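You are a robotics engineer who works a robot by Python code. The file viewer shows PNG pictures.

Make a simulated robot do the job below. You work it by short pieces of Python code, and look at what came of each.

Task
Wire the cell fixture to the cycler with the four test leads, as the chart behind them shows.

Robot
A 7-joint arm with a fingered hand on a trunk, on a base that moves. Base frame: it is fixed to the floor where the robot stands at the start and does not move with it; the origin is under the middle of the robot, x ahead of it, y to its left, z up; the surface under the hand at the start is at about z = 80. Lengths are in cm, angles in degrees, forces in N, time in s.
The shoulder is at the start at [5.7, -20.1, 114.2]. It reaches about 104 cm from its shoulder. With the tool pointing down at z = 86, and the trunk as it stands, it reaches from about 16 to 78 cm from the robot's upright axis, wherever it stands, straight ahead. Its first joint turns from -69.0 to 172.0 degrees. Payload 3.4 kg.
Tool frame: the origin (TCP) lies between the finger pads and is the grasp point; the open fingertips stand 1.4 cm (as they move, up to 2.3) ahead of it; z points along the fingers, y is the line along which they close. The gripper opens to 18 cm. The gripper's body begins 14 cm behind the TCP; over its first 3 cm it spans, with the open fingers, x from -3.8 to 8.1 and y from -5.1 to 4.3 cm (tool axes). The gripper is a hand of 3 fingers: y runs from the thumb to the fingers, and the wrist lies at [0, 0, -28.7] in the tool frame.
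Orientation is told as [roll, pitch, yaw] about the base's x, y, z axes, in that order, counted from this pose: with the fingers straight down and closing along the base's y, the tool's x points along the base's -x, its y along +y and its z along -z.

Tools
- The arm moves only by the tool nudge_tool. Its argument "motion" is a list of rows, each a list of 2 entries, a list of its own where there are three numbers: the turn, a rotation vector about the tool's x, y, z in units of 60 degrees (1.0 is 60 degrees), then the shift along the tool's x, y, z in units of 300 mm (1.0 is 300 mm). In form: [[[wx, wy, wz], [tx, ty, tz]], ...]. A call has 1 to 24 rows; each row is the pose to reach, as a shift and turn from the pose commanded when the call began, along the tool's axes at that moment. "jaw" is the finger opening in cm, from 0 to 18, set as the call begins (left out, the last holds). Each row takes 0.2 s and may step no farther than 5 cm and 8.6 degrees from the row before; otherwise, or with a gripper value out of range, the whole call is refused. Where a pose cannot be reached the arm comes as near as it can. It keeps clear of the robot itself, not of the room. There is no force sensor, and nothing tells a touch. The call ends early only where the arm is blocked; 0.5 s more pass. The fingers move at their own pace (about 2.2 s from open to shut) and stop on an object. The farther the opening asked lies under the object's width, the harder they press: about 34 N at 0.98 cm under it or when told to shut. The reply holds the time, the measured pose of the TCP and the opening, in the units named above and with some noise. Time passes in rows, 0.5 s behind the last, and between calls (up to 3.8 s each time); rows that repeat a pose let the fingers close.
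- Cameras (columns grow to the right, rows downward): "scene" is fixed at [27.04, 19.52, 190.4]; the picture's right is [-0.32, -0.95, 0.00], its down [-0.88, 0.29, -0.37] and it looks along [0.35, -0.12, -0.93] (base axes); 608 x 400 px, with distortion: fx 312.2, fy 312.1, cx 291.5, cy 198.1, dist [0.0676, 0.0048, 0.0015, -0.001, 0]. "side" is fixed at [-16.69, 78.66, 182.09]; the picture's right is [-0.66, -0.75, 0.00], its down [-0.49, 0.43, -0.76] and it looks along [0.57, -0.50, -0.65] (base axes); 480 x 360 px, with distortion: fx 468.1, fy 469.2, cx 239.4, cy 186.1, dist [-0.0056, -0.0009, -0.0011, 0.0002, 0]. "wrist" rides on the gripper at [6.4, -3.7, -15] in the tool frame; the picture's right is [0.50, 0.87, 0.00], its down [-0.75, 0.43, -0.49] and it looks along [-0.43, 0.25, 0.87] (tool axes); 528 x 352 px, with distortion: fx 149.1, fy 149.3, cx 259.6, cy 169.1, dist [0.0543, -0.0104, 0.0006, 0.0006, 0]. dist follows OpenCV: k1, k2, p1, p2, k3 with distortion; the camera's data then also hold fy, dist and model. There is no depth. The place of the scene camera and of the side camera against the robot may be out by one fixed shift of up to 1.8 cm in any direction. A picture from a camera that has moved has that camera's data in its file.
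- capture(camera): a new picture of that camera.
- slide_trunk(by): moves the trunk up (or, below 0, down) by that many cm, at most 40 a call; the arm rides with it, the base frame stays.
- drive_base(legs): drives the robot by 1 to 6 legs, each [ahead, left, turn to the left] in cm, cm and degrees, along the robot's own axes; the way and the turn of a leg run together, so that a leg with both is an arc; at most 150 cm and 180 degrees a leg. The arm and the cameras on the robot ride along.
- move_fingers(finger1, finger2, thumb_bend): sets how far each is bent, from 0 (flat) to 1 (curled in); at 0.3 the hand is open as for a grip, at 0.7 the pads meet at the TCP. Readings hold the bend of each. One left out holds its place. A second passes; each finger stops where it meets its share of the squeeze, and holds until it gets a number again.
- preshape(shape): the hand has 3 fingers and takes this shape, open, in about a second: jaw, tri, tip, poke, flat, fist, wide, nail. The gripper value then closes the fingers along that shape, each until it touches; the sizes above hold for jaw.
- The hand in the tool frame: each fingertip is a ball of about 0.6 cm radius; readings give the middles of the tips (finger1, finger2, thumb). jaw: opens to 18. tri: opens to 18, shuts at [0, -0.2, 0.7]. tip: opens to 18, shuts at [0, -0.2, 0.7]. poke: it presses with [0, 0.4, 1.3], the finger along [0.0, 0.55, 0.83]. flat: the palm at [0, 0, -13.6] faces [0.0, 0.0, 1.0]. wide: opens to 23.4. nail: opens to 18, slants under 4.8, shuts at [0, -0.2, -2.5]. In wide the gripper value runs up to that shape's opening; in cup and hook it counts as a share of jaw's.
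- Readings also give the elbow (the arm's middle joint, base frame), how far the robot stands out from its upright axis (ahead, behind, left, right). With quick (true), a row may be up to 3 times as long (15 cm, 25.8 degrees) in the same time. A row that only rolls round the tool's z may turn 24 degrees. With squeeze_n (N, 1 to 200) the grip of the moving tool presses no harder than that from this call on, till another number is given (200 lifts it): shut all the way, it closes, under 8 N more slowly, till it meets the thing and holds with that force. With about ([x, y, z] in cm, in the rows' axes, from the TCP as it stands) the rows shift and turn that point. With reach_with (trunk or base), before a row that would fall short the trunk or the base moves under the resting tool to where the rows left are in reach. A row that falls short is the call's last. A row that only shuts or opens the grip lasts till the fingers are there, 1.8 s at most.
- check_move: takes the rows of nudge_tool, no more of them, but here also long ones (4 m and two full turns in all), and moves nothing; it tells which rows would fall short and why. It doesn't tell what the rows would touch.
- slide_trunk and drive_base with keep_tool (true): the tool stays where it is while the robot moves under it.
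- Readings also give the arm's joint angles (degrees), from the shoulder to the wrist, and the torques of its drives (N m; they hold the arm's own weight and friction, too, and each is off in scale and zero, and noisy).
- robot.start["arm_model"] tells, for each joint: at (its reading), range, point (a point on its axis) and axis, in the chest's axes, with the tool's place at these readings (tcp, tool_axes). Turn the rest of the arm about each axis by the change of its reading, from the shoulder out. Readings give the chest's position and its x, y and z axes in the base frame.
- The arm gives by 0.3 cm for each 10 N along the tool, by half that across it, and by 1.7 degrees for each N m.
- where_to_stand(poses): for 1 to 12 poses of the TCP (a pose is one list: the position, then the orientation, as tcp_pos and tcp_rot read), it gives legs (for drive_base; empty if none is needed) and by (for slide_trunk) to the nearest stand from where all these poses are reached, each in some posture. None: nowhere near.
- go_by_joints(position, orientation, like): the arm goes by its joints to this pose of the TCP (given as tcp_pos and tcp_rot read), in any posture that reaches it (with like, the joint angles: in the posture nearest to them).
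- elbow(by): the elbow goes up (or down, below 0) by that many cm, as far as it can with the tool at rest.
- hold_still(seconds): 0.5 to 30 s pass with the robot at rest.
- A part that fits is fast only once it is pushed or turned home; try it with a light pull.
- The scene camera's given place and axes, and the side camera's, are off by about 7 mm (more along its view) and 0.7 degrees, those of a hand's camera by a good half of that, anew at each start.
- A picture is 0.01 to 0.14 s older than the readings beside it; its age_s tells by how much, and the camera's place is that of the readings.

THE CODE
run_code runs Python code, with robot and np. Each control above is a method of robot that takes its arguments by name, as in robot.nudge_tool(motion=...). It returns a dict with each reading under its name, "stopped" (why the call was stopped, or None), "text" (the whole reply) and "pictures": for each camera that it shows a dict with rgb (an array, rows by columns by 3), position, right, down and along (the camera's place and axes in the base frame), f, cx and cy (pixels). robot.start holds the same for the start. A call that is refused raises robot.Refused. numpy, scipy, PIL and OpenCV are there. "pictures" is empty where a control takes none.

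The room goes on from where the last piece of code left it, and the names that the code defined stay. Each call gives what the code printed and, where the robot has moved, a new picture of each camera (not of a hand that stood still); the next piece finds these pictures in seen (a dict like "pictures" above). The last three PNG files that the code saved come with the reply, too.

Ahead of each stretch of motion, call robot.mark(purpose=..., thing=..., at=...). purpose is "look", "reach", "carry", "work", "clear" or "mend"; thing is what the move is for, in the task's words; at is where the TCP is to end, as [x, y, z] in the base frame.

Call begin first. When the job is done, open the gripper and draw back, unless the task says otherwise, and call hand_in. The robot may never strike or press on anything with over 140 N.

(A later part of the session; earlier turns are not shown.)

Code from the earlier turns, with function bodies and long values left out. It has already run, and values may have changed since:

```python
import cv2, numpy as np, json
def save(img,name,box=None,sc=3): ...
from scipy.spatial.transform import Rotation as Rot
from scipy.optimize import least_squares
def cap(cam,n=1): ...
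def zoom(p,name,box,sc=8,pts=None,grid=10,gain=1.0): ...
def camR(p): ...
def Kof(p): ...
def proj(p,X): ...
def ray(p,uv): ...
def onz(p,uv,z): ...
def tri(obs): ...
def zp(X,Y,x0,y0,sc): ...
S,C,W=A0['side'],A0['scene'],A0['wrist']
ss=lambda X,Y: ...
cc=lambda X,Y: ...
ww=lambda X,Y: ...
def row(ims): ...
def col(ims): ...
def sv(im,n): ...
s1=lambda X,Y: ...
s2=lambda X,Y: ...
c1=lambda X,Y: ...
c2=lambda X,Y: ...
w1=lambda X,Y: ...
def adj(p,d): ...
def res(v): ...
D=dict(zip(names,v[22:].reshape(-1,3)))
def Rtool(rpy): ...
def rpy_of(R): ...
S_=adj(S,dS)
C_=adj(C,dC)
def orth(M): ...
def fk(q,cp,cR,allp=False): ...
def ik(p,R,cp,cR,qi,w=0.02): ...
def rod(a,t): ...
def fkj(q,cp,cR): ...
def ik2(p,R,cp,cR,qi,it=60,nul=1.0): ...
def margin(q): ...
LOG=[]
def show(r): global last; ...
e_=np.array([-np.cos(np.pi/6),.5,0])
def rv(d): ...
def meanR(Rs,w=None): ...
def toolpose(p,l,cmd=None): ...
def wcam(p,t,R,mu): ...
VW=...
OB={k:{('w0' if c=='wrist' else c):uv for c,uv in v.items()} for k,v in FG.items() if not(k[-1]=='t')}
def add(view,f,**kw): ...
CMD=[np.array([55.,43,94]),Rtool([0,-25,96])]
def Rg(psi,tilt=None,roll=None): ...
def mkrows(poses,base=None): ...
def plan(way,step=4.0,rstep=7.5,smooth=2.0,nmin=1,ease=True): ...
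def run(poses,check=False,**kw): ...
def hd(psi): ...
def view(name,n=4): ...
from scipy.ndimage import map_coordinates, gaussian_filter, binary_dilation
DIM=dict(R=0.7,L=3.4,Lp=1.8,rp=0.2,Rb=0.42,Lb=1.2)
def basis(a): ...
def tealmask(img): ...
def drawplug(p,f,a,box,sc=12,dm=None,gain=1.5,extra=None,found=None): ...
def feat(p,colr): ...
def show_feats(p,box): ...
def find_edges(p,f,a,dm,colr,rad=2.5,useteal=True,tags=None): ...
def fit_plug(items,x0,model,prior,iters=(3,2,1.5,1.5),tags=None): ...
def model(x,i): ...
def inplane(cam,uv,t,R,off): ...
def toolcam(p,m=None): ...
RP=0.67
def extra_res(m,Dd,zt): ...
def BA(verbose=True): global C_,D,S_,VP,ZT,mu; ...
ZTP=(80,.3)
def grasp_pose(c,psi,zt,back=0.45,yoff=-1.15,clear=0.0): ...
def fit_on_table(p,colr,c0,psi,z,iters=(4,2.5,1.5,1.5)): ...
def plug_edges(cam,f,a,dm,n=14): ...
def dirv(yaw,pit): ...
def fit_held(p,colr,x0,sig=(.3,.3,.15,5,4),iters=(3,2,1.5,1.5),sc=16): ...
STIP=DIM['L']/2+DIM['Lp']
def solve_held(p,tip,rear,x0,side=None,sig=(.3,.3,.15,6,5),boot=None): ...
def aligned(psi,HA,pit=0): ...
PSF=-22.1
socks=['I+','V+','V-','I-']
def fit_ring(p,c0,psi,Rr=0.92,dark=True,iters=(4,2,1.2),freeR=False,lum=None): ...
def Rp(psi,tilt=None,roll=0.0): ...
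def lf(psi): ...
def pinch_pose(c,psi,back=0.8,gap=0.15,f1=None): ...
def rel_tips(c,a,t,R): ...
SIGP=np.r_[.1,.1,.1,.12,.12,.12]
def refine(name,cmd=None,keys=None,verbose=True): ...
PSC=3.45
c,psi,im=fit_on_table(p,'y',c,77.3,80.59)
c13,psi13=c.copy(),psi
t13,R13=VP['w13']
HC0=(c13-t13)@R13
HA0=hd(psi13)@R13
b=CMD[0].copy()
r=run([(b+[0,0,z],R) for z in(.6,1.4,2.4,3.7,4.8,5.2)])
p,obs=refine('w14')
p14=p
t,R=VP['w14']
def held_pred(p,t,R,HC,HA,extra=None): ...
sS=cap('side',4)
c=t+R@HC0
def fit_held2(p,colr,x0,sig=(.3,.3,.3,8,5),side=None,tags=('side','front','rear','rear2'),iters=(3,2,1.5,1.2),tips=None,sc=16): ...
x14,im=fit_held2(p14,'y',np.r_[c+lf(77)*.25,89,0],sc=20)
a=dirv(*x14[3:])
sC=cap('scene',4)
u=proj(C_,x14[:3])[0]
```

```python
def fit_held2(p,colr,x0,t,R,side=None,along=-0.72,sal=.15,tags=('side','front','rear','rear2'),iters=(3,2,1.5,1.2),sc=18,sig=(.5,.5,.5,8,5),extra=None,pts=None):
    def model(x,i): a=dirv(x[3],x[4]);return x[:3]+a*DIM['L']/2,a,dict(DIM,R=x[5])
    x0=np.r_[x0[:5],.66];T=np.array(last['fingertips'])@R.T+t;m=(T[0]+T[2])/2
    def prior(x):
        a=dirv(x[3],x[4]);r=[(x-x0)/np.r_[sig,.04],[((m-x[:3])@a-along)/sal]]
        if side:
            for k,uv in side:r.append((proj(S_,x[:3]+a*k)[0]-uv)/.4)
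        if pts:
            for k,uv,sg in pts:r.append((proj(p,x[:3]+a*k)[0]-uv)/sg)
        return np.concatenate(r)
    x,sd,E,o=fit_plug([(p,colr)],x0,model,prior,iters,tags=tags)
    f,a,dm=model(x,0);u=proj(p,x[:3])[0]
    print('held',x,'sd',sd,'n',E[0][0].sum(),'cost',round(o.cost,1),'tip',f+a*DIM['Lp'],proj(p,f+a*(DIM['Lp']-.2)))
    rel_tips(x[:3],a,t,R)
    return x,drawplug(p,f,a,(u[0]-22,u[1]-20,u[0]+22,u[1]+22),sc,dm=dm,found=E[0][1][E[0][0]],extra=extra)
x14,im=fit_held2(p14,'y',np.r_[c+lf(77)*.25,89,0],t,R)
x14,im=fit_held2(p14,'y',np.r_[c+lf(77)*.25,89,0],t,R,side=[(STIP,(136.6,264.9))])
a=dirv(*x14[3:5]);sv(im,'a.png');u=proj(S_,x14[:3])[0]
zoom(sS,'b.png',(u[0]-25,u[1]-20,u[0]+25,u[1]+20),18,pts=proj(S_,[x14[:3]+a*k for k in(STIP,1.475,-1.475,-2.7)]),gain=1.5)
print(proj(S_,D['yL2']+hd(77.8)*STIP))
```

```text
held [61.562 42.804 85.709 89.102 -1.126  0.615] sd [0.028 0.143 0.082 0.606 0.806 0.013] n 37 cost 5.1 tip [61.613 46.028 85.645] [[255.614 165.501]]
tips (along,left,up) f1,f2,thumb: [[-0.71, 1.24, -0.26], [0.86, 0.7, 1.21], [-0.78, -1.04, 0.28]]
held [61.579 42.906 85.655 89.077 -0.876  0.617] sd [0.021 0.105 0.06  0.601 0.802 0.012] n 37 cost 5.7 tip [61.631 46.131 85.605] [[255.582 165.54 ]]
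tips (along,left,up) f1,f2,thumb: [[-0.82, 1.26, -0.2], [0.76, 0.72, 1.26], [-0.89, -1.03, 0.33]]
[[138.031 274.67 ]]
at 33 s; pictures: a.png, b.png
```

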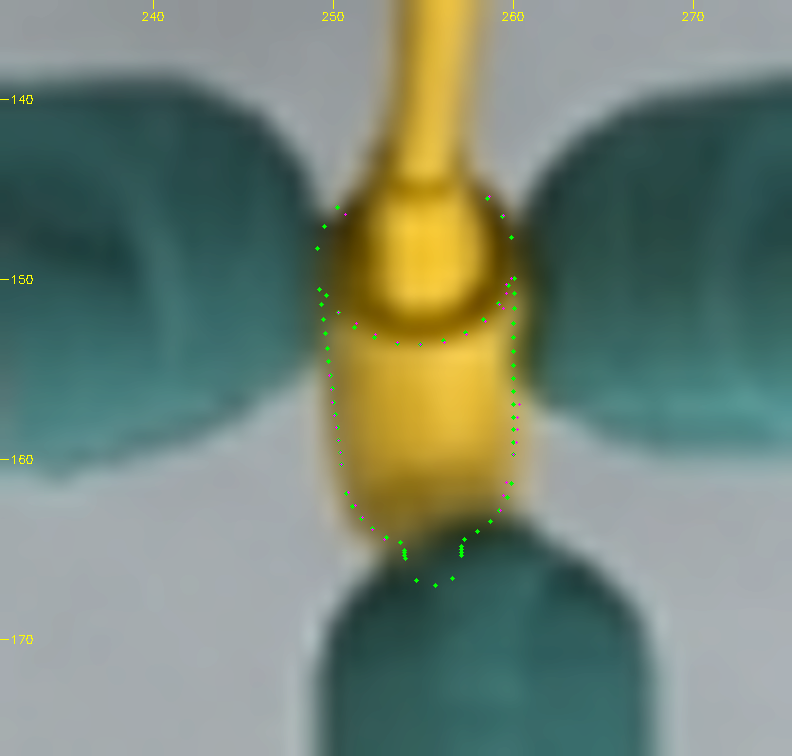

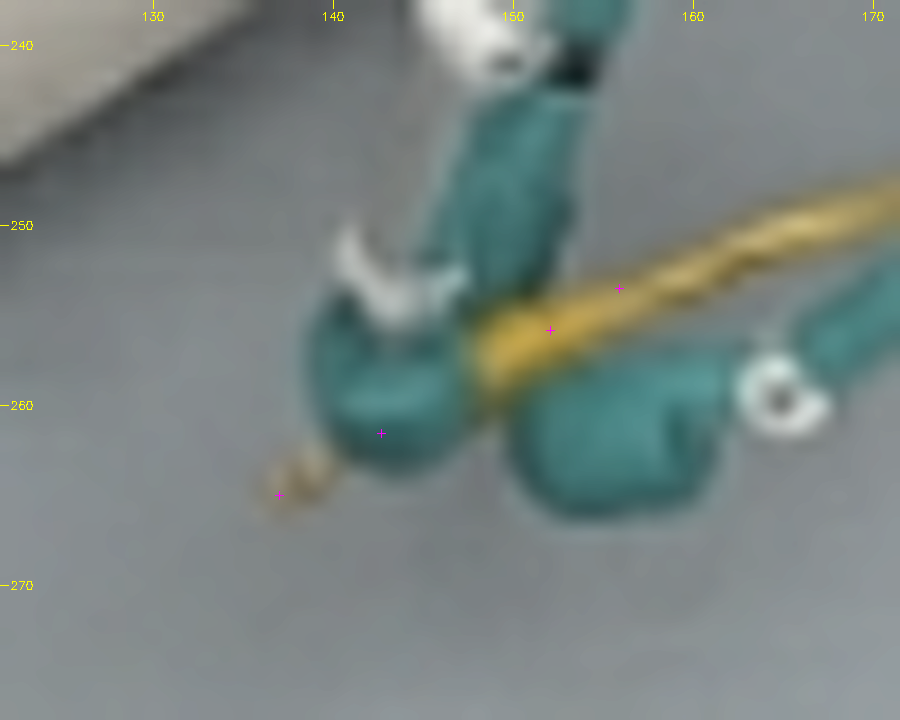

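```python
HC=(x14[:3]-t)@R;HA=dirv(*x14[3:5])@R;print(HC,HA)
def aligned(psi,HA,Rnow,pit=0):
    a=Rnow@HA;R=rv([0,0,psi-np.degrees(np.arctan2(a[1],a[0]))])@Rnow
    a=R@HA;b=dirv(psi,pit);ax=np.cross(a,b);n=np.linalg.norm(ax)
    return (Rot.from_rotvec(ax/n*np.arcsin(n)).as_matrix() if n>1e-9 else np.eye(3))@R
R2=aligned(PSC,HA,R);t2=D['V+']-hd(PSC)*3.0-R2@(HC+HA*STIP);print(t2,rpy_of(R2))
ps=plan([(t2,R2)]);print(len(ps));tx=run(ps,check=True)
if 'every row' in tx:
    r=run(ps)
    view('w15');p,obs=refine('w15');p15=p;t,R=VP['w15']
    x15,im=fit_held2(p15,'y',np.r_[t+R@HC,PSC,0],t,R,extra=proj(p,D['V+']));sv(im,'a.png')
    zoom(p,'b.png',(140,110,380,250),5,pts=proj(p,[D[k] for k in socks]))
```

```text
[-0.025 -0.407  1.362] [-0.691  0.392  0.607]
[67.918 35.668 86.549] [  7.756 -38.462 -24.602]
13
every row is in reach
fingertips at the last pose, as now bent (base frame): [[67.8, 36.3, 85.3], [69.4, 35.9, 86.8], [67.8, 34.0, 85.7]]
{'stopped': None, 'time_s': 36.1, 'tcp_pos': [67.8, 35.63, 86.64], 'tcp_rot': [7.8, -38.6, -24.4], 'grip_width': 0.84, 'bend': [0.68, 0.67, 0.66], 'fingertips': [[1.13, 0.4, 0.81], [-1.07, 0.68, 0.72], [0.0, -1.66, 0.74]], 'joint angles': [82.2, 6.5, -87.2, 94.9, 36.0, -97.8, 15.5], 'robot x, y, heading': [-3.03, 26.04, 0.0], 'chest position': [1.09, 25.89, 114.35]}
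cmd [67.918 35.668 86.549] [  7.756 -38.462 -24.602] err [-0.118 -0.038  0.091] [ 0.044 -0.138  0.202] tq [22.45, -2.68, 9.11, 1.67, -1.2, -0.01, -0.06]
w15 pose [67.8   35.701 86.562] [  7.778 -38.605 -24.351] vs cmd [-0.118  0.033  0.012]
w15 refined [67.811 35.741 86.557] d [ 0.011  0.04  -0.004 -0.002  0.     0.01 ] cost 0.1 {'I+': np.int64(48), 'V-': np.int64(29)}
held [68.431 35.197 85.51   7.116  2.578  0.602] sd [0.149 0.021 0.083 0.685 0.936 0.013] n 35 cost 6.8 tip [71.628 35.596 85.655] [[256.767 166.545]]
tips (along,left,up) f1,f2,thumb: [[-0.65, 1.27, -0.21], [0.95, 0.64, 1.19], [-0.83, -1.01, 0.34]]
at 36 s; pictures: scene, wrist, side, a.png, b.png
```

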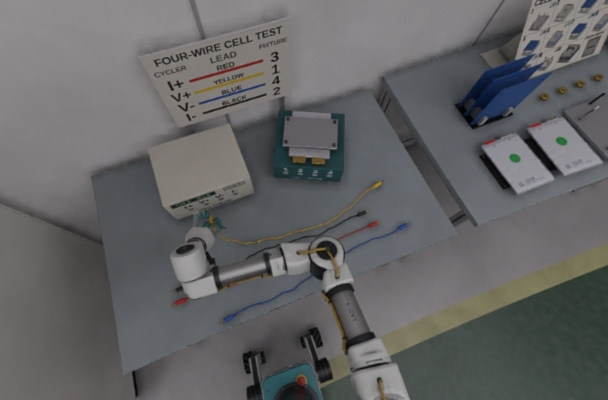

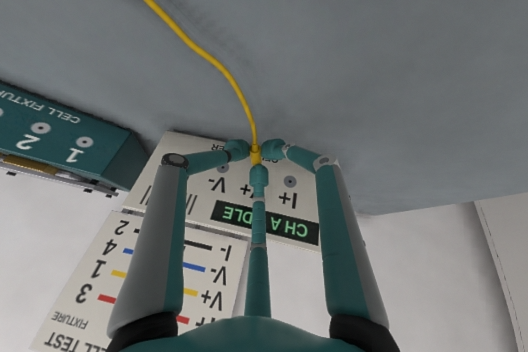

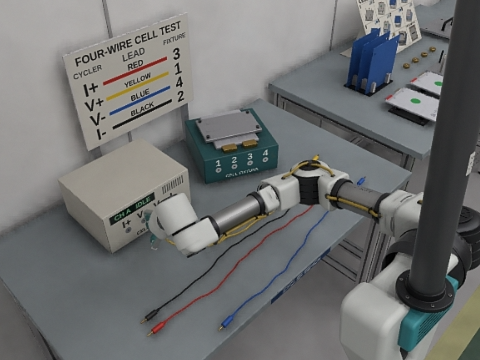

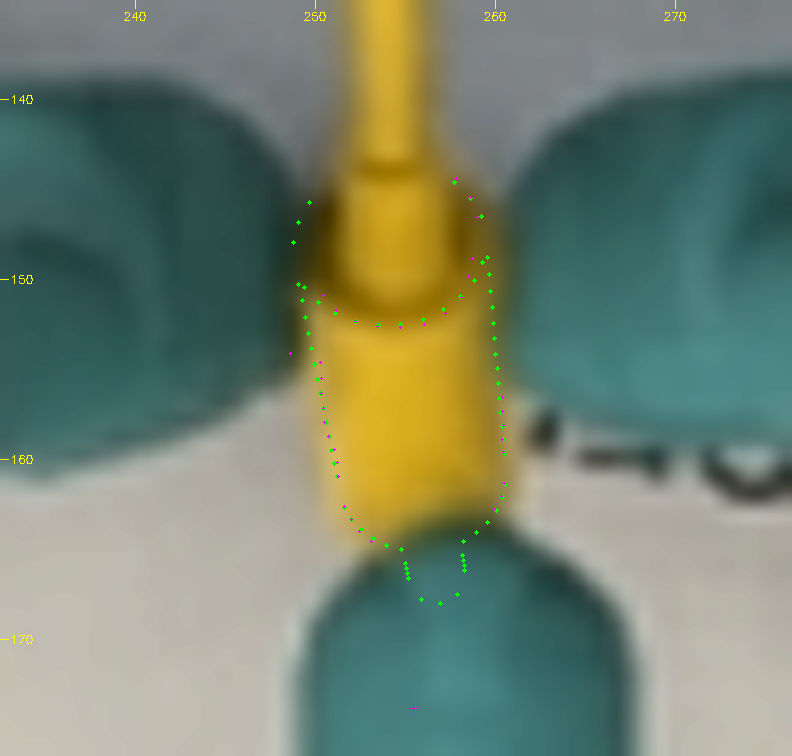

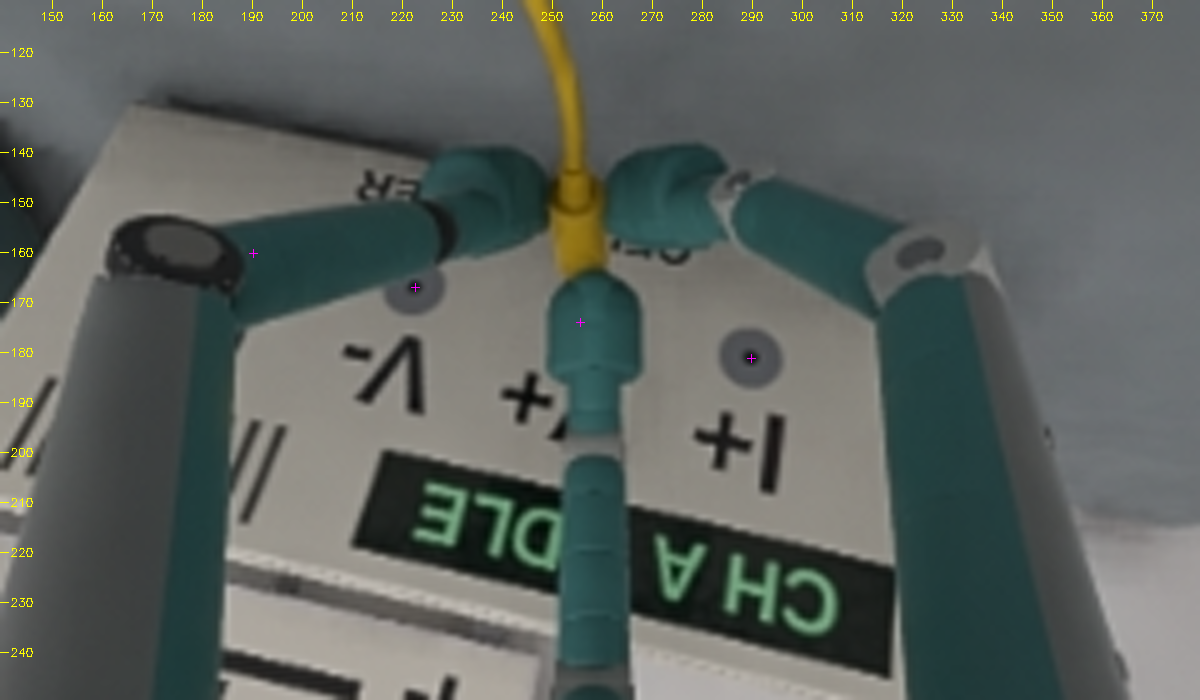

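```python
for n in('w14','w15'):
    p,obs=refine(n,verbose=False)
    for k,(u,sg,nn) in obs.items(): OB[k][n]=u
ims=[]
for k in '123':
    u,inf,n=fit_ring(p15,D[k],PSF,Rr=1.0,dark=False,freeR=True,iters=(5,3,1.5));print(k,u,inf['x'],n)
    ims.append(zoom(p15,None,(u[0]-14,u[1]-12,u[0]+14,u[1]+12),12,pts=np.vstack([inf['e'],u])))
    if n>25 and k!='3':OB[k]['w15']=u
ims.append(zoom(p15,None,(305,215,330,250),10))
sv(row(ims),'a.png')
```

```text
1 [ 84.294 141.555] [-0.054  0.126  1.035] 48
2 [ 40.429 127.494] [-0.04   0.119  1.043] 48
3 [ -5.23  111.448] [ 0.171 -0.047  0.781] 38
at 36 s; pictures: a.png
```

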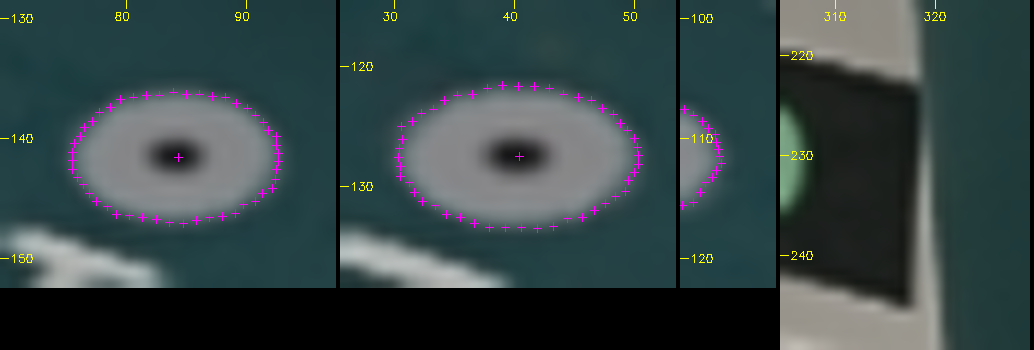

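```python
OB['dspB']['w15']=zp(919-780,86,305,215,10);OB['dspT']['w15']=zp(913-780,310,305,215,10)
from scipy.sparse import lil_matrix
def BA(verbose=True):
    global mu,D,ZT,C_,S_,PSC,PSF
    names=[k for k in OB if len(OB[k])>1];used={c for k in names for c in OB[k]};vn=[n for n in VW if n in used];nv=len(vn)
    def getc(v):
        sh=v[:3];cams={'scene':adj(C,v[3:9]+np.r_[sh,0,0,0]),'side':adj(S,v[9:15]+np.r_[sh,0,0,0])};tp={}
        for i,n in enumerate(vn):
            d=v[22+6*i:28+6*i];p,t,R=VW[n];tp[n]=(t+d[:3],rv(d[3:])@R);cams[n]=wcam(p,*tp[n],v[15:21])
        return cams,tp
    v0=np.r_[np.zeros(15),mu,ZT,np.zeros(6*nv)];cams,_=getc(v0)
    X0=np.array([D[k] if k in D else tri([(cams[c],uv) for c,uv in OB[k].items()])[0] for k in names])
    per={c:[(i,OB[k][c]) for i,k in enumerate(names) if c in OB[k]] for c in cams}
    def sig(k,c):
        if k[:2] in('cy','fx'):return .7
        if c in('scene','side'):return .4
        if k[0] in 'IV1234' and c not in('w0','w0b','w1'):return .12
        return .3
    per={c:(np.array([a for a,b in l]),np.array([b for a,b in l]),np.array([sig(names[a],c) for a,b in l])) for c,l in per.items() if l}
    def res(v):
        cams,_=getc(v);zt=v[21];X=v[22+6*nv:].reshape(-1,3);Dd=dict(zip(names,X))
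        r=[v[:3]/1.0,v[3:6]/.5,v[6:9]/.45,v[9:12]/.5,v[12:15]/.45,v[15:18]/.25,v[18:21]/.3,[(zt-ZTP[0])/ZTP[1]],v[22:22+6*nv].reshape(-1,6)/np.r_[.08,.08,.08,.1,.1,.1],extra_res(v[15:21],Dd,zt)]
        for c,(ii,uv,sg) in per.items(): r.append((proj(cams[c],X[ii])-uv)/sg[:,None])
        for k in names:
            if k[0] in 'ykrb' and k[1] in 'LR': r.append([(Dd[k][2]-zt-RP)/.03])
        for grp in (['I+','V+','V-','I-'],list('1234')):
            for a in grp[1:]: r.append([(Dd[a][2]-Dd[grp[0]][2])/.01])
            r.append((Dd[grp[0]]-2*Dd[grp[1]]+Dd[grp[2]])/.01);r.append((Dd[grp[1]]-2*Dd[grp[2]]+Dd[grp[3]])/.01)
        for a,b in(('cyBL','cyTL'),('cyBR','cyTR'),('fxBL','fxTL'),('fxBR','fxTR'),('dspB','dspT')): r.append((Dd[a]-Dd[b])[:2]/.1)
        l=Dd['I+']-Dd['I-'];n=np.array([l[1],-l[0],0])/np.linalg.norm(l);r.append([(Dd['dspB']-Dd['I+'])@n/.05])
        return np.concatenate([np.ravel(x) for x in r])
    o=least_squares(res,np.r_[v0,X0.ravel()],loss='soft_l1',f_scale=2,max_nfev=10);v=o.x
    sd=np.sqrt(np.diag(np.linalg.inv(o.jac.T@o.jac)))
    cams,tp=getc(v);VP.update(tp);mu=v[15:21];ZT=v[21];C_=cams['scene'];S_=cams['side'];D.update(dict(zip(names,v[22+6*nv:].reshape(-1,3))))
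    print('cost',o.cost,'mu',mu,'sd',sd[15:22],'ZT',ZT)
    d=D['I+']-D['I-'];PSC=np.degrees(np.arctan2(d[1],d[0]))-90;d2=D['1']-D['4'];PSF=np.degrees(np.arctan2(d2[1],d2[0]))-90
    print('PSC',PSC,'PSF',PSF,'pitch',np.linalg.norm(d)/3,{k:D[k].round(2).tolist() for k in socks+list('1234')})
    if verbose: print({n:(VP[n][0]-VW[n][1]).round(2).tolist() for n in vn})
    return cams
RP=0.63
cams=BA()
RES=0.04
FACE={'C':dict(o=lambda:(D['V+']+D['V-'])/2,psi=lambda:PSC,w=14.6,lo=-4.4,hi=8.5),'F':dict(o=lambda:(D['2']+D['3'])/2,psi=lambda:PSF,w=12.6,lo=-4.4,hi=4.3)}
def facegrid(F_):
    ys=np.arange(F_['w'],-F_['w'],-RES);zs=np.arange(F_['hi'],F_['lo'],-RES)
    return F_['o']()+ys[None,:,None]*lf(F_['psi']())+zs[:,None,None]*np.array([0,0,1.])
def ortho(p,F_):
    Gd=facegrid(F_);X=Gd.reshape(-1,3);uv=proj(p,X).reshape(*Gd.shape[:2],2).astype(np.float32)
    d=X-p['position'];cs=(d@p['along']/np.linalg.norm(d,axis=1)).reshape(Gd.shape[:2]);uv[cs<.42]=-10
    return cv2.remap(p['fl'].astype(np.float32),uv[...,0],uv[...,1],cv2.INTER_CUBIC)
def pcam(n): return wcam(VW[n][0],*VP[n],mu)
sv(col([np.clip(ortho(pcam(n),FACE['C'])*1.3,0,255).astype(np.uint8) for n in('w7','w14','w15')]),'a.png')
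```

```text
cost 83.84636076879656 mu [ 0.302  0.122 -0.328  0.115  0.164  0.437] sd [0.047 0.029 0.065 0.062 0.075 0.086 0.08 ] ZT 79.97244904439158
PSC 3.3008604644594897 PSF -22.321286410948517 pitch 5.512210372635997 {'I+': [74.52, 40.96, 85.44], 'V+': [74.84, 35.46, 85.44], 'V-': [75.16, 29.95, 85.44], 'I-': [75.48, 24.45, 85.44], '1': [78.22, 4.38, 85.39], '2': [76.13, -0.72, 85.39], '3': [74.04, -5.82, 85.39], '4': [71.94, -10.92, 85.39]}
{'w0': [0.03, 0.04, 0.04], 'w0b': [-0.0, -0.02, -0.01], 'w1': [-0.02, -0.04, -0.08], 'w2': [0.08, -0.05, 0.04], 'w3': [0.01, -0.02, -0.04], 'w4': [-0.03, 0.0, 0.01], 'w7': [-0.01, 0.1, 0.06], 'w8': [0.07, 0.02, -0.05], 'w9': [-0.06, -0.02, 0.04], 'w10': [-0.0, -0.01, -0.02], 'w14': [-0.04, 0.02, 0.0], 'w15': [0.01, 0.03, -0.02]}
at 36 s; pictures: a.png
```

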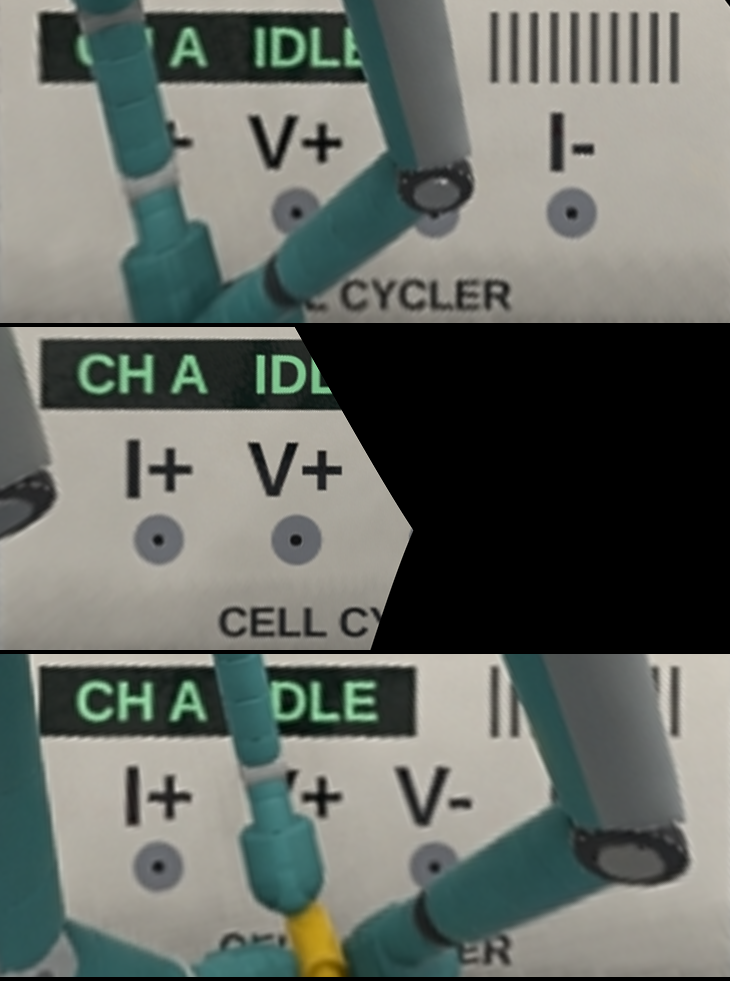

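```python
REF={'C':[],'F':[]}
def gray_of(o): return np.log(np.clip(o,0,255).sum(2)+40).astype(np.float32)
def badmask(o,fk):
    r,g,b=[gaussian_filter(o[...,i],2) for i in range(3)];s_=r+g+b
    bad=(s_<3)|((r-b)>.13*s_+6)|((b-r)>.2*s_+6)
    if fk=='C': bad|=((g-r)>0.22*g+3)&(np.abs(b-g)<0.12*g+2)&(g>42)
    return bad
def add_ref(n,fk):
    o=ortho(pcam(n),FACE[fk]);g=cv2.GaussianBlur(gray_of(o),(0,0),1.5);bad=binary_dilation(badmask(o,fk),iterations=24)
    m=(~bad).astype(np.uint8);m[:40]=0;m[-40:]=0;m[:,:40]=0;m[:,-40:]=0
    c=cv2.goodFeaturesToTrack(g,60,.04,22,mask=m,blockSize=25)
    REF[fk].append((n,g,c[:,0].astype(int),facegrid(FACE[fk])));print(n,len(c))
def locate(name,fk,verbose=True,skip=()):
    p0,t,R=VW[name];d=np.zeros(6);H=20;Sx=14
    for it in range(2):
        p=wcam(p0,t+d[:3],rv(d[3:])@R,mu);o=ortho(p,FACE[fk]);g=cv2.GaussianBlur(gray_of(o),(0,0),1.5);bad=badmask(o,fk);Gd=facegrid(FACE[fk]);Xs=[];Us=[]
        l=lf(FACE[fk]['psi']())
        for n,gr,cs,Gr in REF[fk]:
            if n in skip or n==name: continue
            for x,y in cs:
                if bad[y-H:y+H+1,x-H:x+H+1].mean()>.01: continue
                m=cv2.matchTemplate(g[y-H-Sx:y+H+Sx+1,x-H-Sx:x+H+Sx+1],gr[y-H:y+H+1,x-H:x+H+1],cv2.TM_CCOEFF_NORMED);j,i=np.unravel_index(m.argmax(),m.shape)
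                if m[j,i]<.95 or not(0<i<2*Sx and 0<j<2*Sx): continue
                dx=i-Sx+.5*(m[j,i-1]-m[j,i+1])/(m[j,i-1]-2*m[j,i]+m[j,i+1]);dy=j-Sx+.5*(m[j-1,i]-m[j+1,i])/(m[j-1,i]-2*m[j,i]+m[j+1,i])
                Xs.append(Gr[y,x]);Us.append(proj(p,Gd[y,x]-l*dx*RES-np.array([0,0,dy*RES]))[0])
        if len(Xs)<3: print('few matches',len(Xs));VP[name]=(t,R);return wcam(p0,t,R,mu)
        Xs=np.array(Xs);Us=np.array(Us)
        oo=least_squares(lambda d:np.r_[d/SIGP,((proj(wcam(p0,t+d[:3],rv(d[3:])@R,mu),Xs)-Us)/.25).ravel()],d,loss='soft_l1');d=oo.x
    VP[name]=(t+d[:3],rv(d[3:])@R);p=wcam(p0,*VP[name],mu)
    if verbose:print(name,'located',VP[name][0],'d',d,'n',len(Xs),'rms',np.median(np.abs(proj(p,Xs)-Us)).round(2),'vs cmd',VP[name][0]-CMD[0])
    return p
for n in('w7','w14','w8','w15'):add_ref(n,'C')
keep=VP['w15'];p15=locate('w15','C');print(keep[0])
t,R=VP['w15']
x15,im=fit_held2(p15,'y',x15,t,R,along=-.82,sal=.1)
def aim(x,t,R,sock,psi,gap,square=True,dz=0,dl=0):
    """commanded pose that puts the pin tip 'gap' in front of the socket"""
    HC=(x[:3]-t)@R;HA=dirv(*x[3:5])@R;R2=aligned(psi,HA,R) if square else R
    t2=D[sock]+lf(psi)*dl+[0,0,dz]-hd(psi)*gap-R2@(HC+HA*STIP)
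    return CMD[0]+(t2-t),R2@R.T@CMD[1]
def report(x,sock,psi):
    tip=x[:3]+dirv(*x[3:5])*STIP-D[sock];print('TIP vs socket: along %.2f left %.2f up %.2f  yaw %.1f pitch %.1f'%(tip@hd(psi),tip@lf(psi),tip[2],x[3]-psi,x[4]))
report(x15,'V+',PSC)
robot.mark(purpose='work',thing='yellow plug into cycler V+',at=(D['V+']-hd(PSC)*2.1+[0,0,1.1]).round(1).tolist())
t2,R2=aim(x15,t,R,'V+',PSC,0.6)
r=run(plan([(t2-hd(PSC)*1.0,R2),(t2,R2)],step=1.0,rstep=3,smooth=.3))
view('w16');p=locate('w16','C');p16=p;HC=(x15[:3]-t)@R;t,R=VP['w16']
x16,im=fit_held2(p,'y',np.r_[t+R@HC,PSC,0],t,R,along=-.82,sal=.1,extra=proj(p,D['V+']));sv(im,'a.png');report(x16,'V+',PSC)
zoom(p,'b.png',(190,120,330,220),8,pts=proj(p,[D[k] for k in socks]))
```

```text
w7 21
w14 19
w8 20
w15 26
w15 located [67.847 35.716 86.55 ] d [ 0.047  0.015 -0.012  0.027  0.022  0.005] n 24 rms 0.04 vs cmd [-0.071  0.048  0.   ]
[67.814 35.728 86.542]
held [68.551 35.172 85.445  6.854  2.856  0.603] sd [0.102 0.018 0.06  0.696 0.886 0.012] n 35 cost 6.3 tip [71.749 35.557 85.605] [[256.686 166.617]]
tips (along,left,up) f1,f2,thumb: [[-0.74, 1.27, -0.15], [0.88, 0.65, 1.24], [-0.9, -1.01, 0.4]]
TIP vs socket: along -3.08 left 0.28 up 0.16  yaw 3.6 pitch 2.9
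{'stopped': None, 'time_s': 37.4, 'tcp_pos': [70.43, 35.71, 86.65], 'tcp_rot': [5.9, -35.9, -27.1], 'grip_width': 0.84, 'bend': [0.68, 0.67, 0.66], 'fingertips': [[1.13, 0.4, 0.81], [-1.07, 0.68, 0.72], [0.0, -1.66, 0.74]], 'joint angles': [83.4, 2.8, -85.4, 85.3, 39.5, -97.1, 13.4], 'robot x, y, heading': [-3.03, 26.04, 0.0], 'chest position': [1.11, 25.9, 114.35]}
cmd [70.48  35.778 86.577] [  5.914 -36.011 -27.04 ] err [-0.05  -0.068  0.073] [-0.014  0.111 -0.06 ] tq [24.21, -2.7, 8.59, 1.66, -1.22, 0.1, -0.1]
w16 pose [70.454 35.773 86.676] [  5.953 -35.894 -27.11 ] vs cmd [-0.025 -0.004  0.099]
w16 located [70.448 35.795 86.57 ] d [-0.006  0.021 -0.106  0.114  0.024 -0.02 ] n 37 rms 0.06 vs cmd [-0.032  0.017 -0.007]
held [71.062 35.23  85.417  3.509  0.181  0.609] sd [0.099 0.022 0.066 0.728 0.965 0.012] n 32 cost 5.2 tip [74.281 35.428 85.427] [[257.044 166.762]]
tips (along,left,up) f1,f2,thumb: [[-0.74, 1.26, -0.12], [0.88, 0.61, 1.25], [-0.92, -1.02, 0.42]]
TIP vs socket: along -0.56 left 0.00 up -0.01  yaw 0.2 pitch 0.2
at 37 s; pictures: scene, wrist, side, a.png, b.png
```

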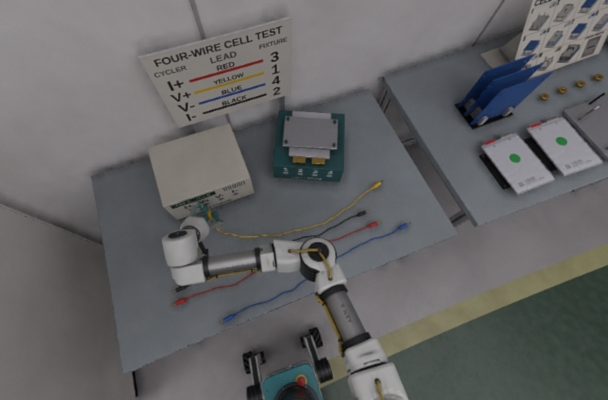

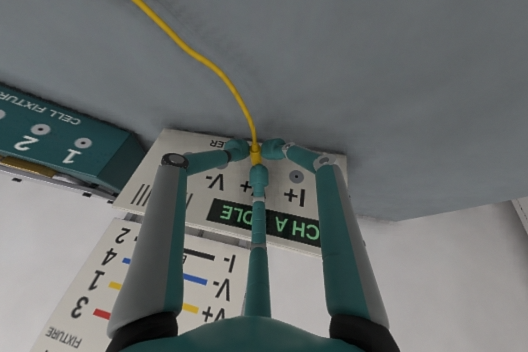

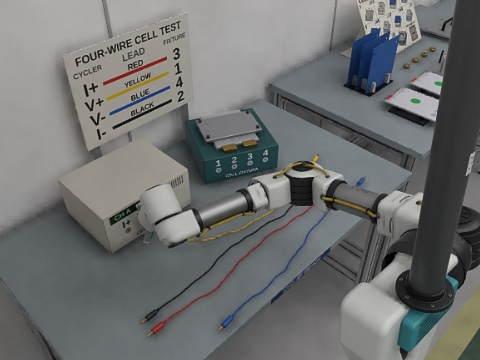

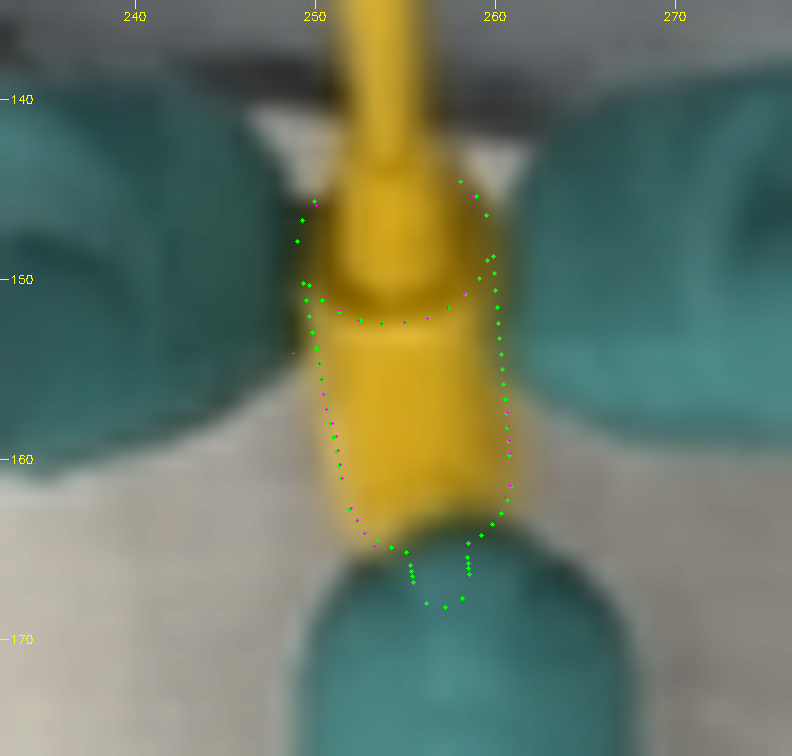

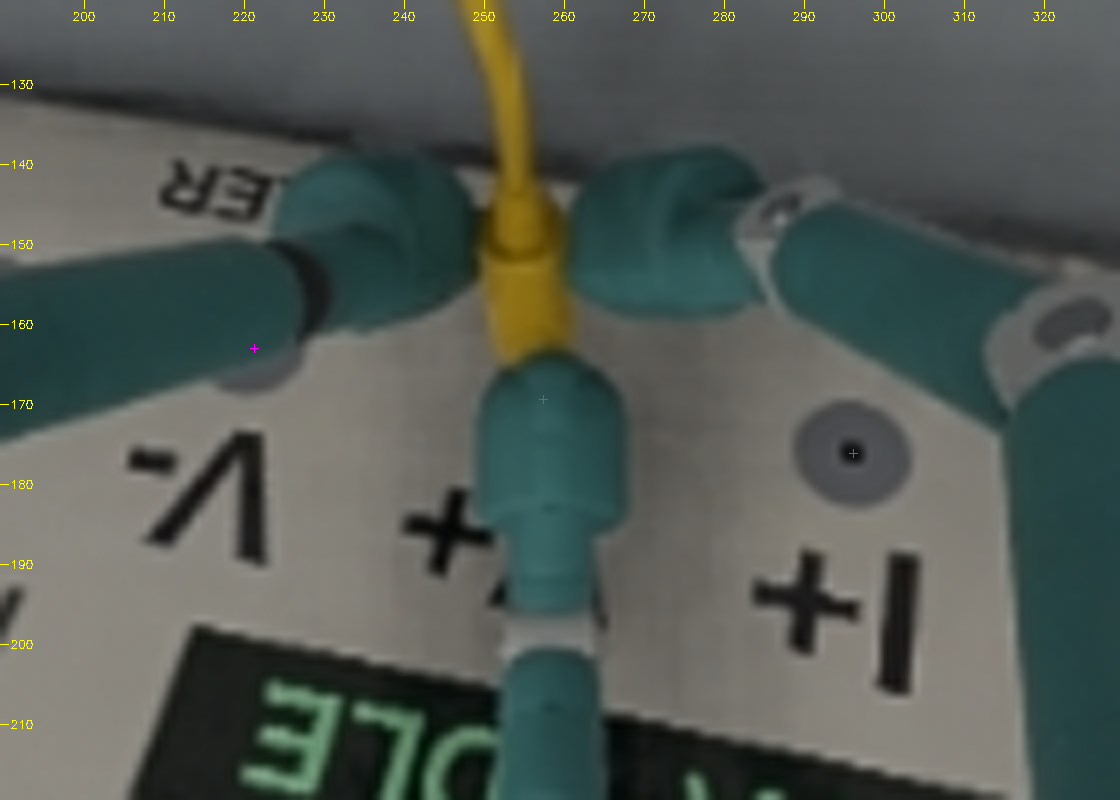

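```python
def advance(psi,dist,n,d=(0,0,0),**kw):
    b=CMD[0].copy();R=CMD[1].copy();d=np.array(d,float)
    return run([(b+hd(psi)*dist*(i+1)/n+d,R) for i in range(n)],**kw)
def look(name,fk,colr,xprev,tp,Rp_,sock,along=-.82,sal=.1,**kw):
    psi=PSC if fk=='C' else PSF
    view(name);p=locate(name,fk);t,R=VP[name];HC=(xprev[:3]-tp)@Rp_;a=R@(dirv(*xprev[3:5])@Rp_)
    x,im=fit_held2(p,colr,np.r_[t+R@HC,np.degrees(np.arctan2(a[1],a[0])),np.degrees(np.arcsin(a[2]))],t,R,along=along,sal=sal,extra=proj(p,D[sock]),**kw);report(x,sock,psi)
    print('in tool',(x[:3]-t)@R,'before',HC)
    sv(row([im,zoom(p,None,(205,125,305,215),8,gain=1.3)]),'a.png');return x,t,R,p
r=advance(PSC,1.1,4)
x17,t,R,p=look('w17','C','y',x16,t,R,'V+')
```

```text
{'stopped': None, 'time_s': 38.7, 'tcp_pos': [71.5, 35.9, 86.66], 'tcp_rot': [5.8, -35.8, -27.1], 'grip_width': 0.81, 'bend': [0.68, 0.67, 0.66], 'fingertips': [[1.27, 0.25, 0.77], [-1.07, 0.68, 0.72], [0.0, -1.66, 0.74]], 'joint angles': [83.7, 1.8, -85.4, 82.3, 39.7, -95.7, 12.1], 'robot x, y, heading': [-3.03, 26.04, 0.0], 'chest position': [1.07, 25.9, 114.35]}
cmd [71.578 35.841 86.577] [  5.914 -36.011 -27.04 ] err [-0.078  0.059  0.083] [-0.114  0.211 -0.06 ] tq [25.12, -2.82, 8.64, 1.05, -1.73, 0.42, -0.2]
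w17 pose [71.565 35.915 86.593] [  5.869 -35.857 -27.063] vs cmd [-0.013  0.074  0.016]
w17 located [71.54  36.009 86.49 ] d [-0.025  0.094 -0.104  0.103  0.037  0.02 ] n 39 rms 0.05 vs cmd [-0.038  0.169 -0.087]
held [72.071 35.357 85.213  1.84   1.914  0.615] sd [0.102 0.023 0.066 0.78  0.813 0.012] n 33 cost 8.4 tip [75.292 35.46  85.32 ] [[255.845 166.077]]
tips (along,left,up) f1,f2,thumb: [[-0.88, 1.25, -0.04], [0.99, 0.72, 1.35], [-0.79, -0.97, 0.57]]
TIP vs socket: along 0.45 left -0.02 up -0.12  yaw -1.5 pitch 1.9
in tool [ 0.122 -0.492  1.443] before [ 0.023 -0.369  1.374]
at 39 s; pictures: scene, wrist, side, a.png
```

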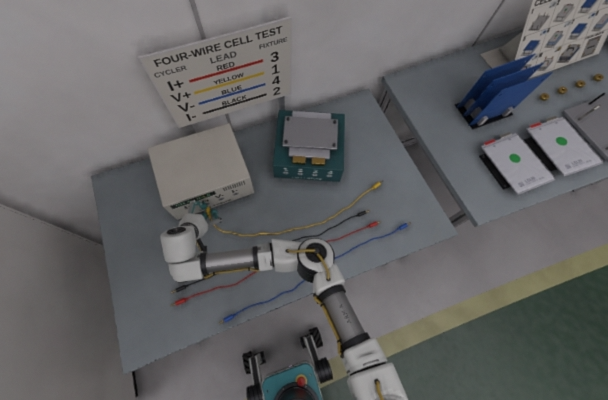

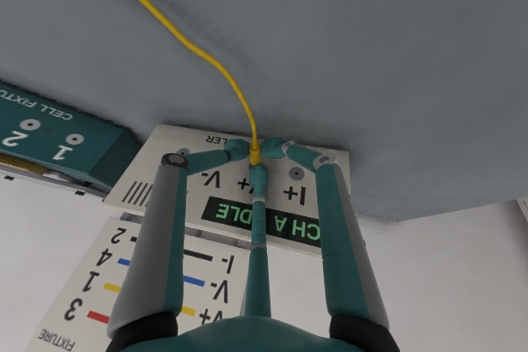

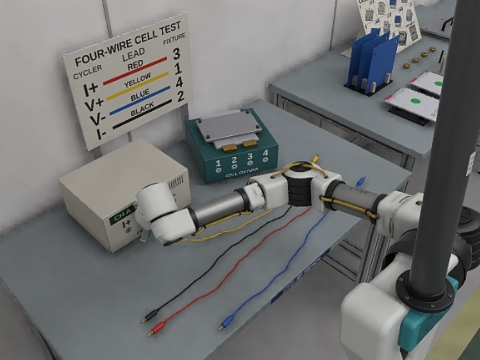

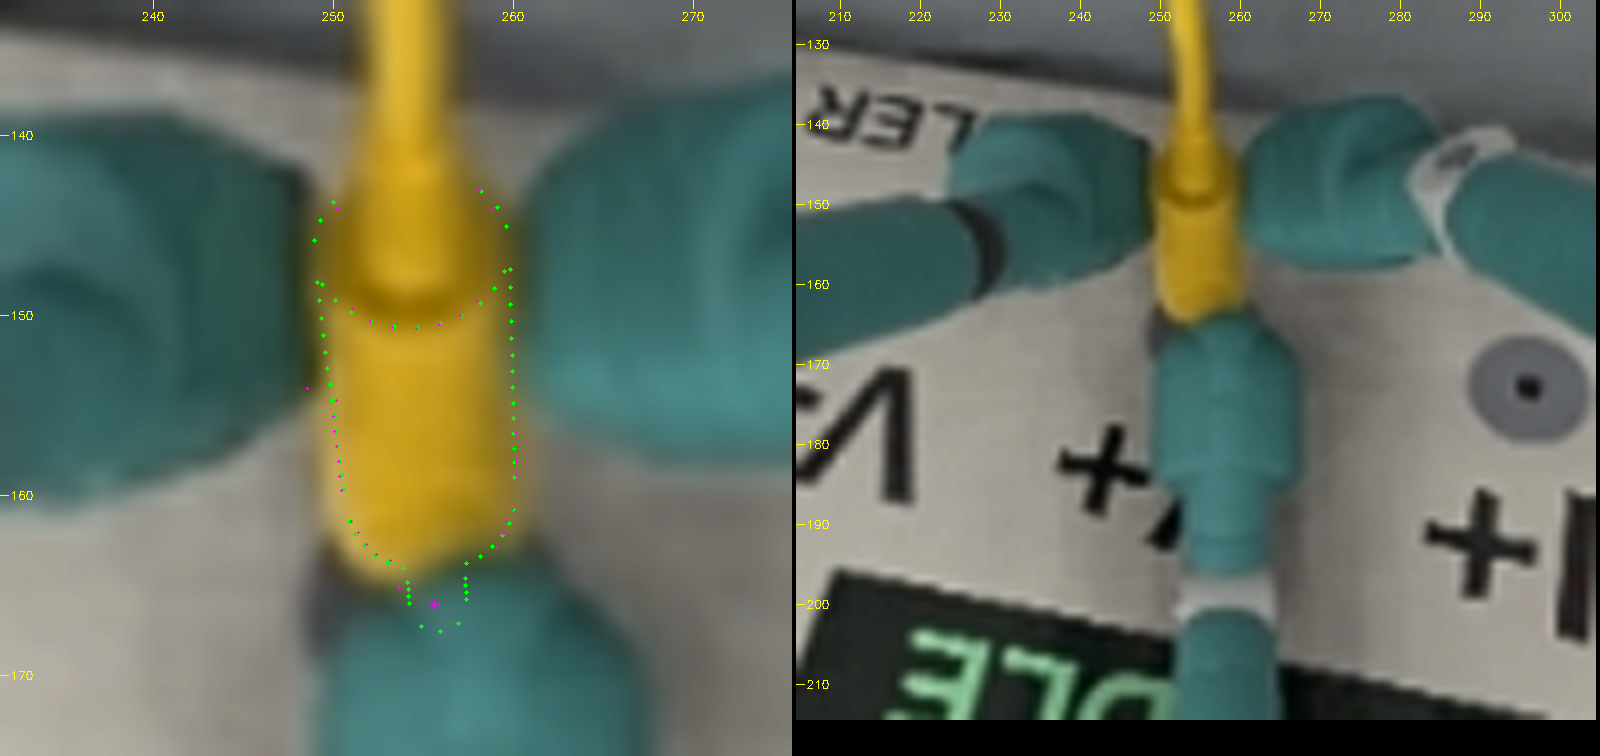

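```python
def force(l,l0,psi):
    cpp=np.array(l['chest position']);cRR=orth(np.array(l['chest axes']).T);p,R,J,P=fkj(np.array(l['joint angles']),cpp,cRR)
    Jv=J[:3]*180/np.pi/100;dt=np.array(l['joint torques'])-np.array(l0['joint torques']);w=1/np.array([.6,.6,.45,.45,.15,.12,.1])
    f=np.linalg.lstsq(Jv.T*w[:,None],dt*w,rcond=None)[0];print('hand pushes with (along,left,up) N:',np.array([f@hd(psi),f@lf(psi),f[2]]).round(1))
L16=LOG[-2];force(LOG[-1],L16,PSC)
r=advance(PSC,0.7,3,d=-lf(PSC)*.05+[0,0,.05]);force(last,L16,PSC)
x18,t,R,p=look('w18','C','y',x17,t,R,'V+')
```

```text
hand pushes with (along,left,up) N: [2.5 0.4 0.2]
{'stopped': None, 'time_s': 39.9, 'tcp_pos': [72.12, 35.95, 86.64], 'tcp_rot': [6.3, -36.0, -27.0], 'grip_width': 0.67, 'bend': [0.7, 0.68, 0.67], 'fingertips': [[0.28, 0.62, 0.63], [-0.97, 0.5, 0.62], [-0.03, -1.46, 0.83]], 'joint angles': [83.9, 1.5, -85.5, 81.0, 39.5, -94.7, 11.4], 'robot x, y, heading': [-3.03, 26.04, 0.0], 'chest position': [0.92, 25.8, 114.28]}
cmd [72.279 35.831 86.627] [  5.914 -36.011 -27.04 ] err [-0.159  0.119  0.013] [0.386 0.011 0.04 ] tq [24.9, -0.72, 8.45, 0.42, -1.92, 0.73, -0.06]
hand pushes with (along,left,up) N: [ 6.2  0.2 -1.7]
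w18 pose [72.087 36.028 86.631] [  6.295 -36.083 -27.125] vs cmd [-0.192  0.197  0.004]
w18 located [72.149 35.99  86.611] d [ 0.062 -0.038 -0.02  -0.012  0.025  0.005] n 33 rms 0.06 vs cmd [-0.13   0.159 -0.016]
held [73.372 35.288 84.512  2.974 11.94   0.694] sd [0.239 0.043 0.159 1.924 3.814 0.019] n 17 cost 7.0 tip [76.523 35.451 85.179] [[256.352 166.092]]
tips (along,left,up) f1,f2,thumb: [[-0.43, 1.31, 1.61], [0.52, 0.7, 2.15], [-1.04, -0.71, 1.57]]
TIP vs socket: along 1.68 left -0.10 up -0.26  yaw -0.3 pitch 11.9
in tool [ 0.097 -0.344  2.503] before [ 0.122 -0.492  1.443]
at 40 s; pictures: scene, wrist, side, a.png
```

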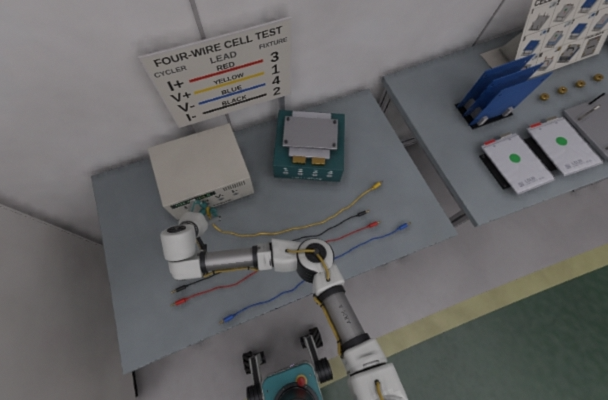

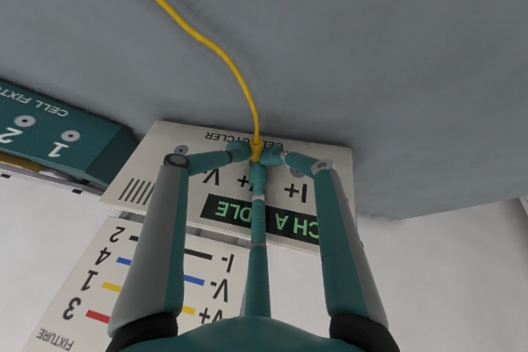

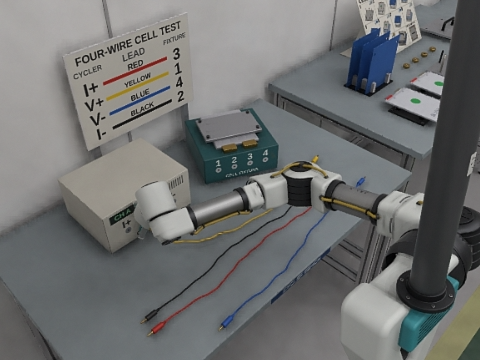

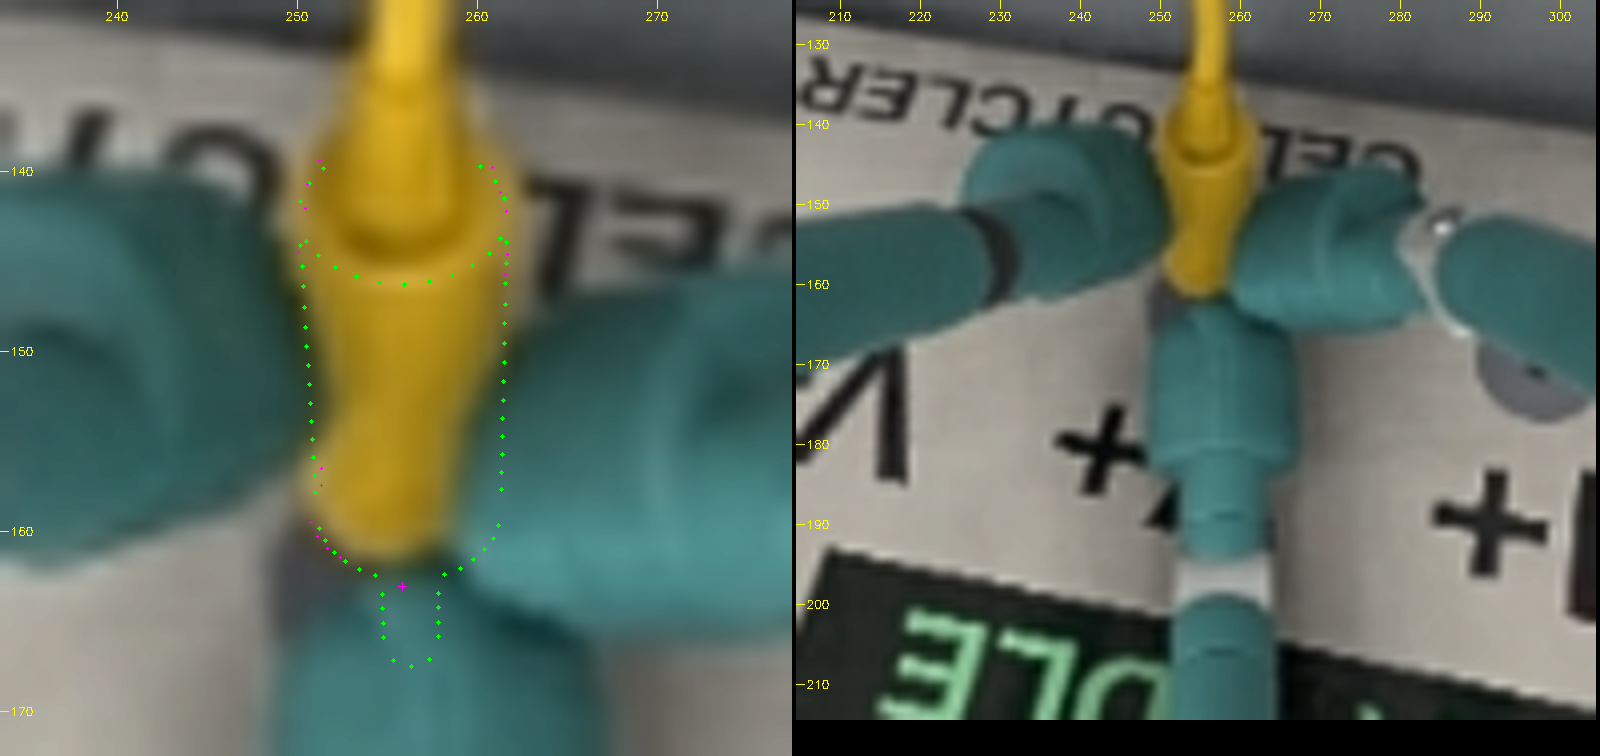

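```python
DIM['R']=0.62
def fit_in(p,colr,sock,psi,x0=(0.5,0,5),Rsd=.02,off=.03,tags=('side','front','rear','rear2'),iters=(3,2,1.5,1.2),sc=18,pts=None):
    """x: depth of pin tip, yaw, pitch, R, offset left, up"""
    def model(x,i):
        a=dirv(psi+x[1],x[2]);return D[sock]+lf(psi)*x[4]+np.array([0,0,x[5]])+a*(x[0]-DIM['Lp']),a,dict(DIM,R=x[3])
    x0=np.r_[x0[:3],.62,0,0]
    def prior(x):
        r=[(x-x0)/np.array([2,10,10,Rsd,off,off])];f,a,_=model(x,0)
        for k,uv,sg in pts or []:r.append((proj(p,f+a*k)[0]-uv)/sg)
        return np.concatenate(r)
    x,sd,E,o=fit_plug([(p,colr)],x0,model,prior,iters,tags=tags);f,a,dm=model(x,0);c=f-a*DIM['L']/2;u=proj(p,c)[0]
    print('in socket: depth,yaw,pitch,R,off',x,'sd',sd,'n',E[0][0].sum(),'cost',round(o.cost,1))
    return x,c,a,drawplug(p,f,a,(u[0]-22,u[1]-22,u[0]+22,u[1]+22),sc,dm=dm,found=E[0][1][E[0][0]],extra=proj(p,D[sock]))
p18=p
xi,c,a,im=fit_in(p18,'y','V+',PSC,(.45,0,8));rel_tips(c,a,*VP['w18'])
xj,c2,a2,im2=fit_in(pcam('w17'),'y','V+',PSC,(.45,0,2))
sv(row([im,im2]),'a.png')
T=np.array(last['fingertips'])@R.T+t-D['V+'];print(T@np.array([hd(PSC),lf(PSC),[0,0,1]]).T)
kn=np.array([e_*3.4+[0,0,-2.05],e_*5.45+[0,0,-6.9]])@R.T+t-D['V+'];print(kn@np.array([hd(PSC),lf(PSC),[0,0,1]]).T)
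sC=cap('scene',4);u=proj(C_,c)[0]
zoom(sC,'b.png',(u[0]-25,u[1]-20,u[0]+25,u[1]+20),18,pts=proj(C_,[c+a*k for k in(1.475,-1.475,-2.7)]),gain=1.7)
```

```text
in socket: depth,yaw,pitch,R,off [ 0.473 -2.313  6.552  0.612  0.032 -0.008] sd [0.103 0.757 1.132 0.011 0.038 0.031] n 32 cost 11.5
tips (along,left,up) f1,f2,thumb: [[0.56, 1.1, 0.82], [1.48, 0.52, 1.45], [0.03, -0.94, 0.71]]
in socket: depth,yaw,pitch,R,off [ 0.221 -1.913  1.51   0.605  0.013 -0.007] sd [0.124 0.631 1.038 0.01  0.025 0.031] n 33 cost 8.4
[[-2.221  1.227  0.552]
 [-1.408  0.611  1.286]
 [-2.824 -0.791  0.391]]
[[-0.99   1.411  4.7  ]
 [-2.009  2.576  9.732]]
at 40 s; pictures: a.png, b.png
```

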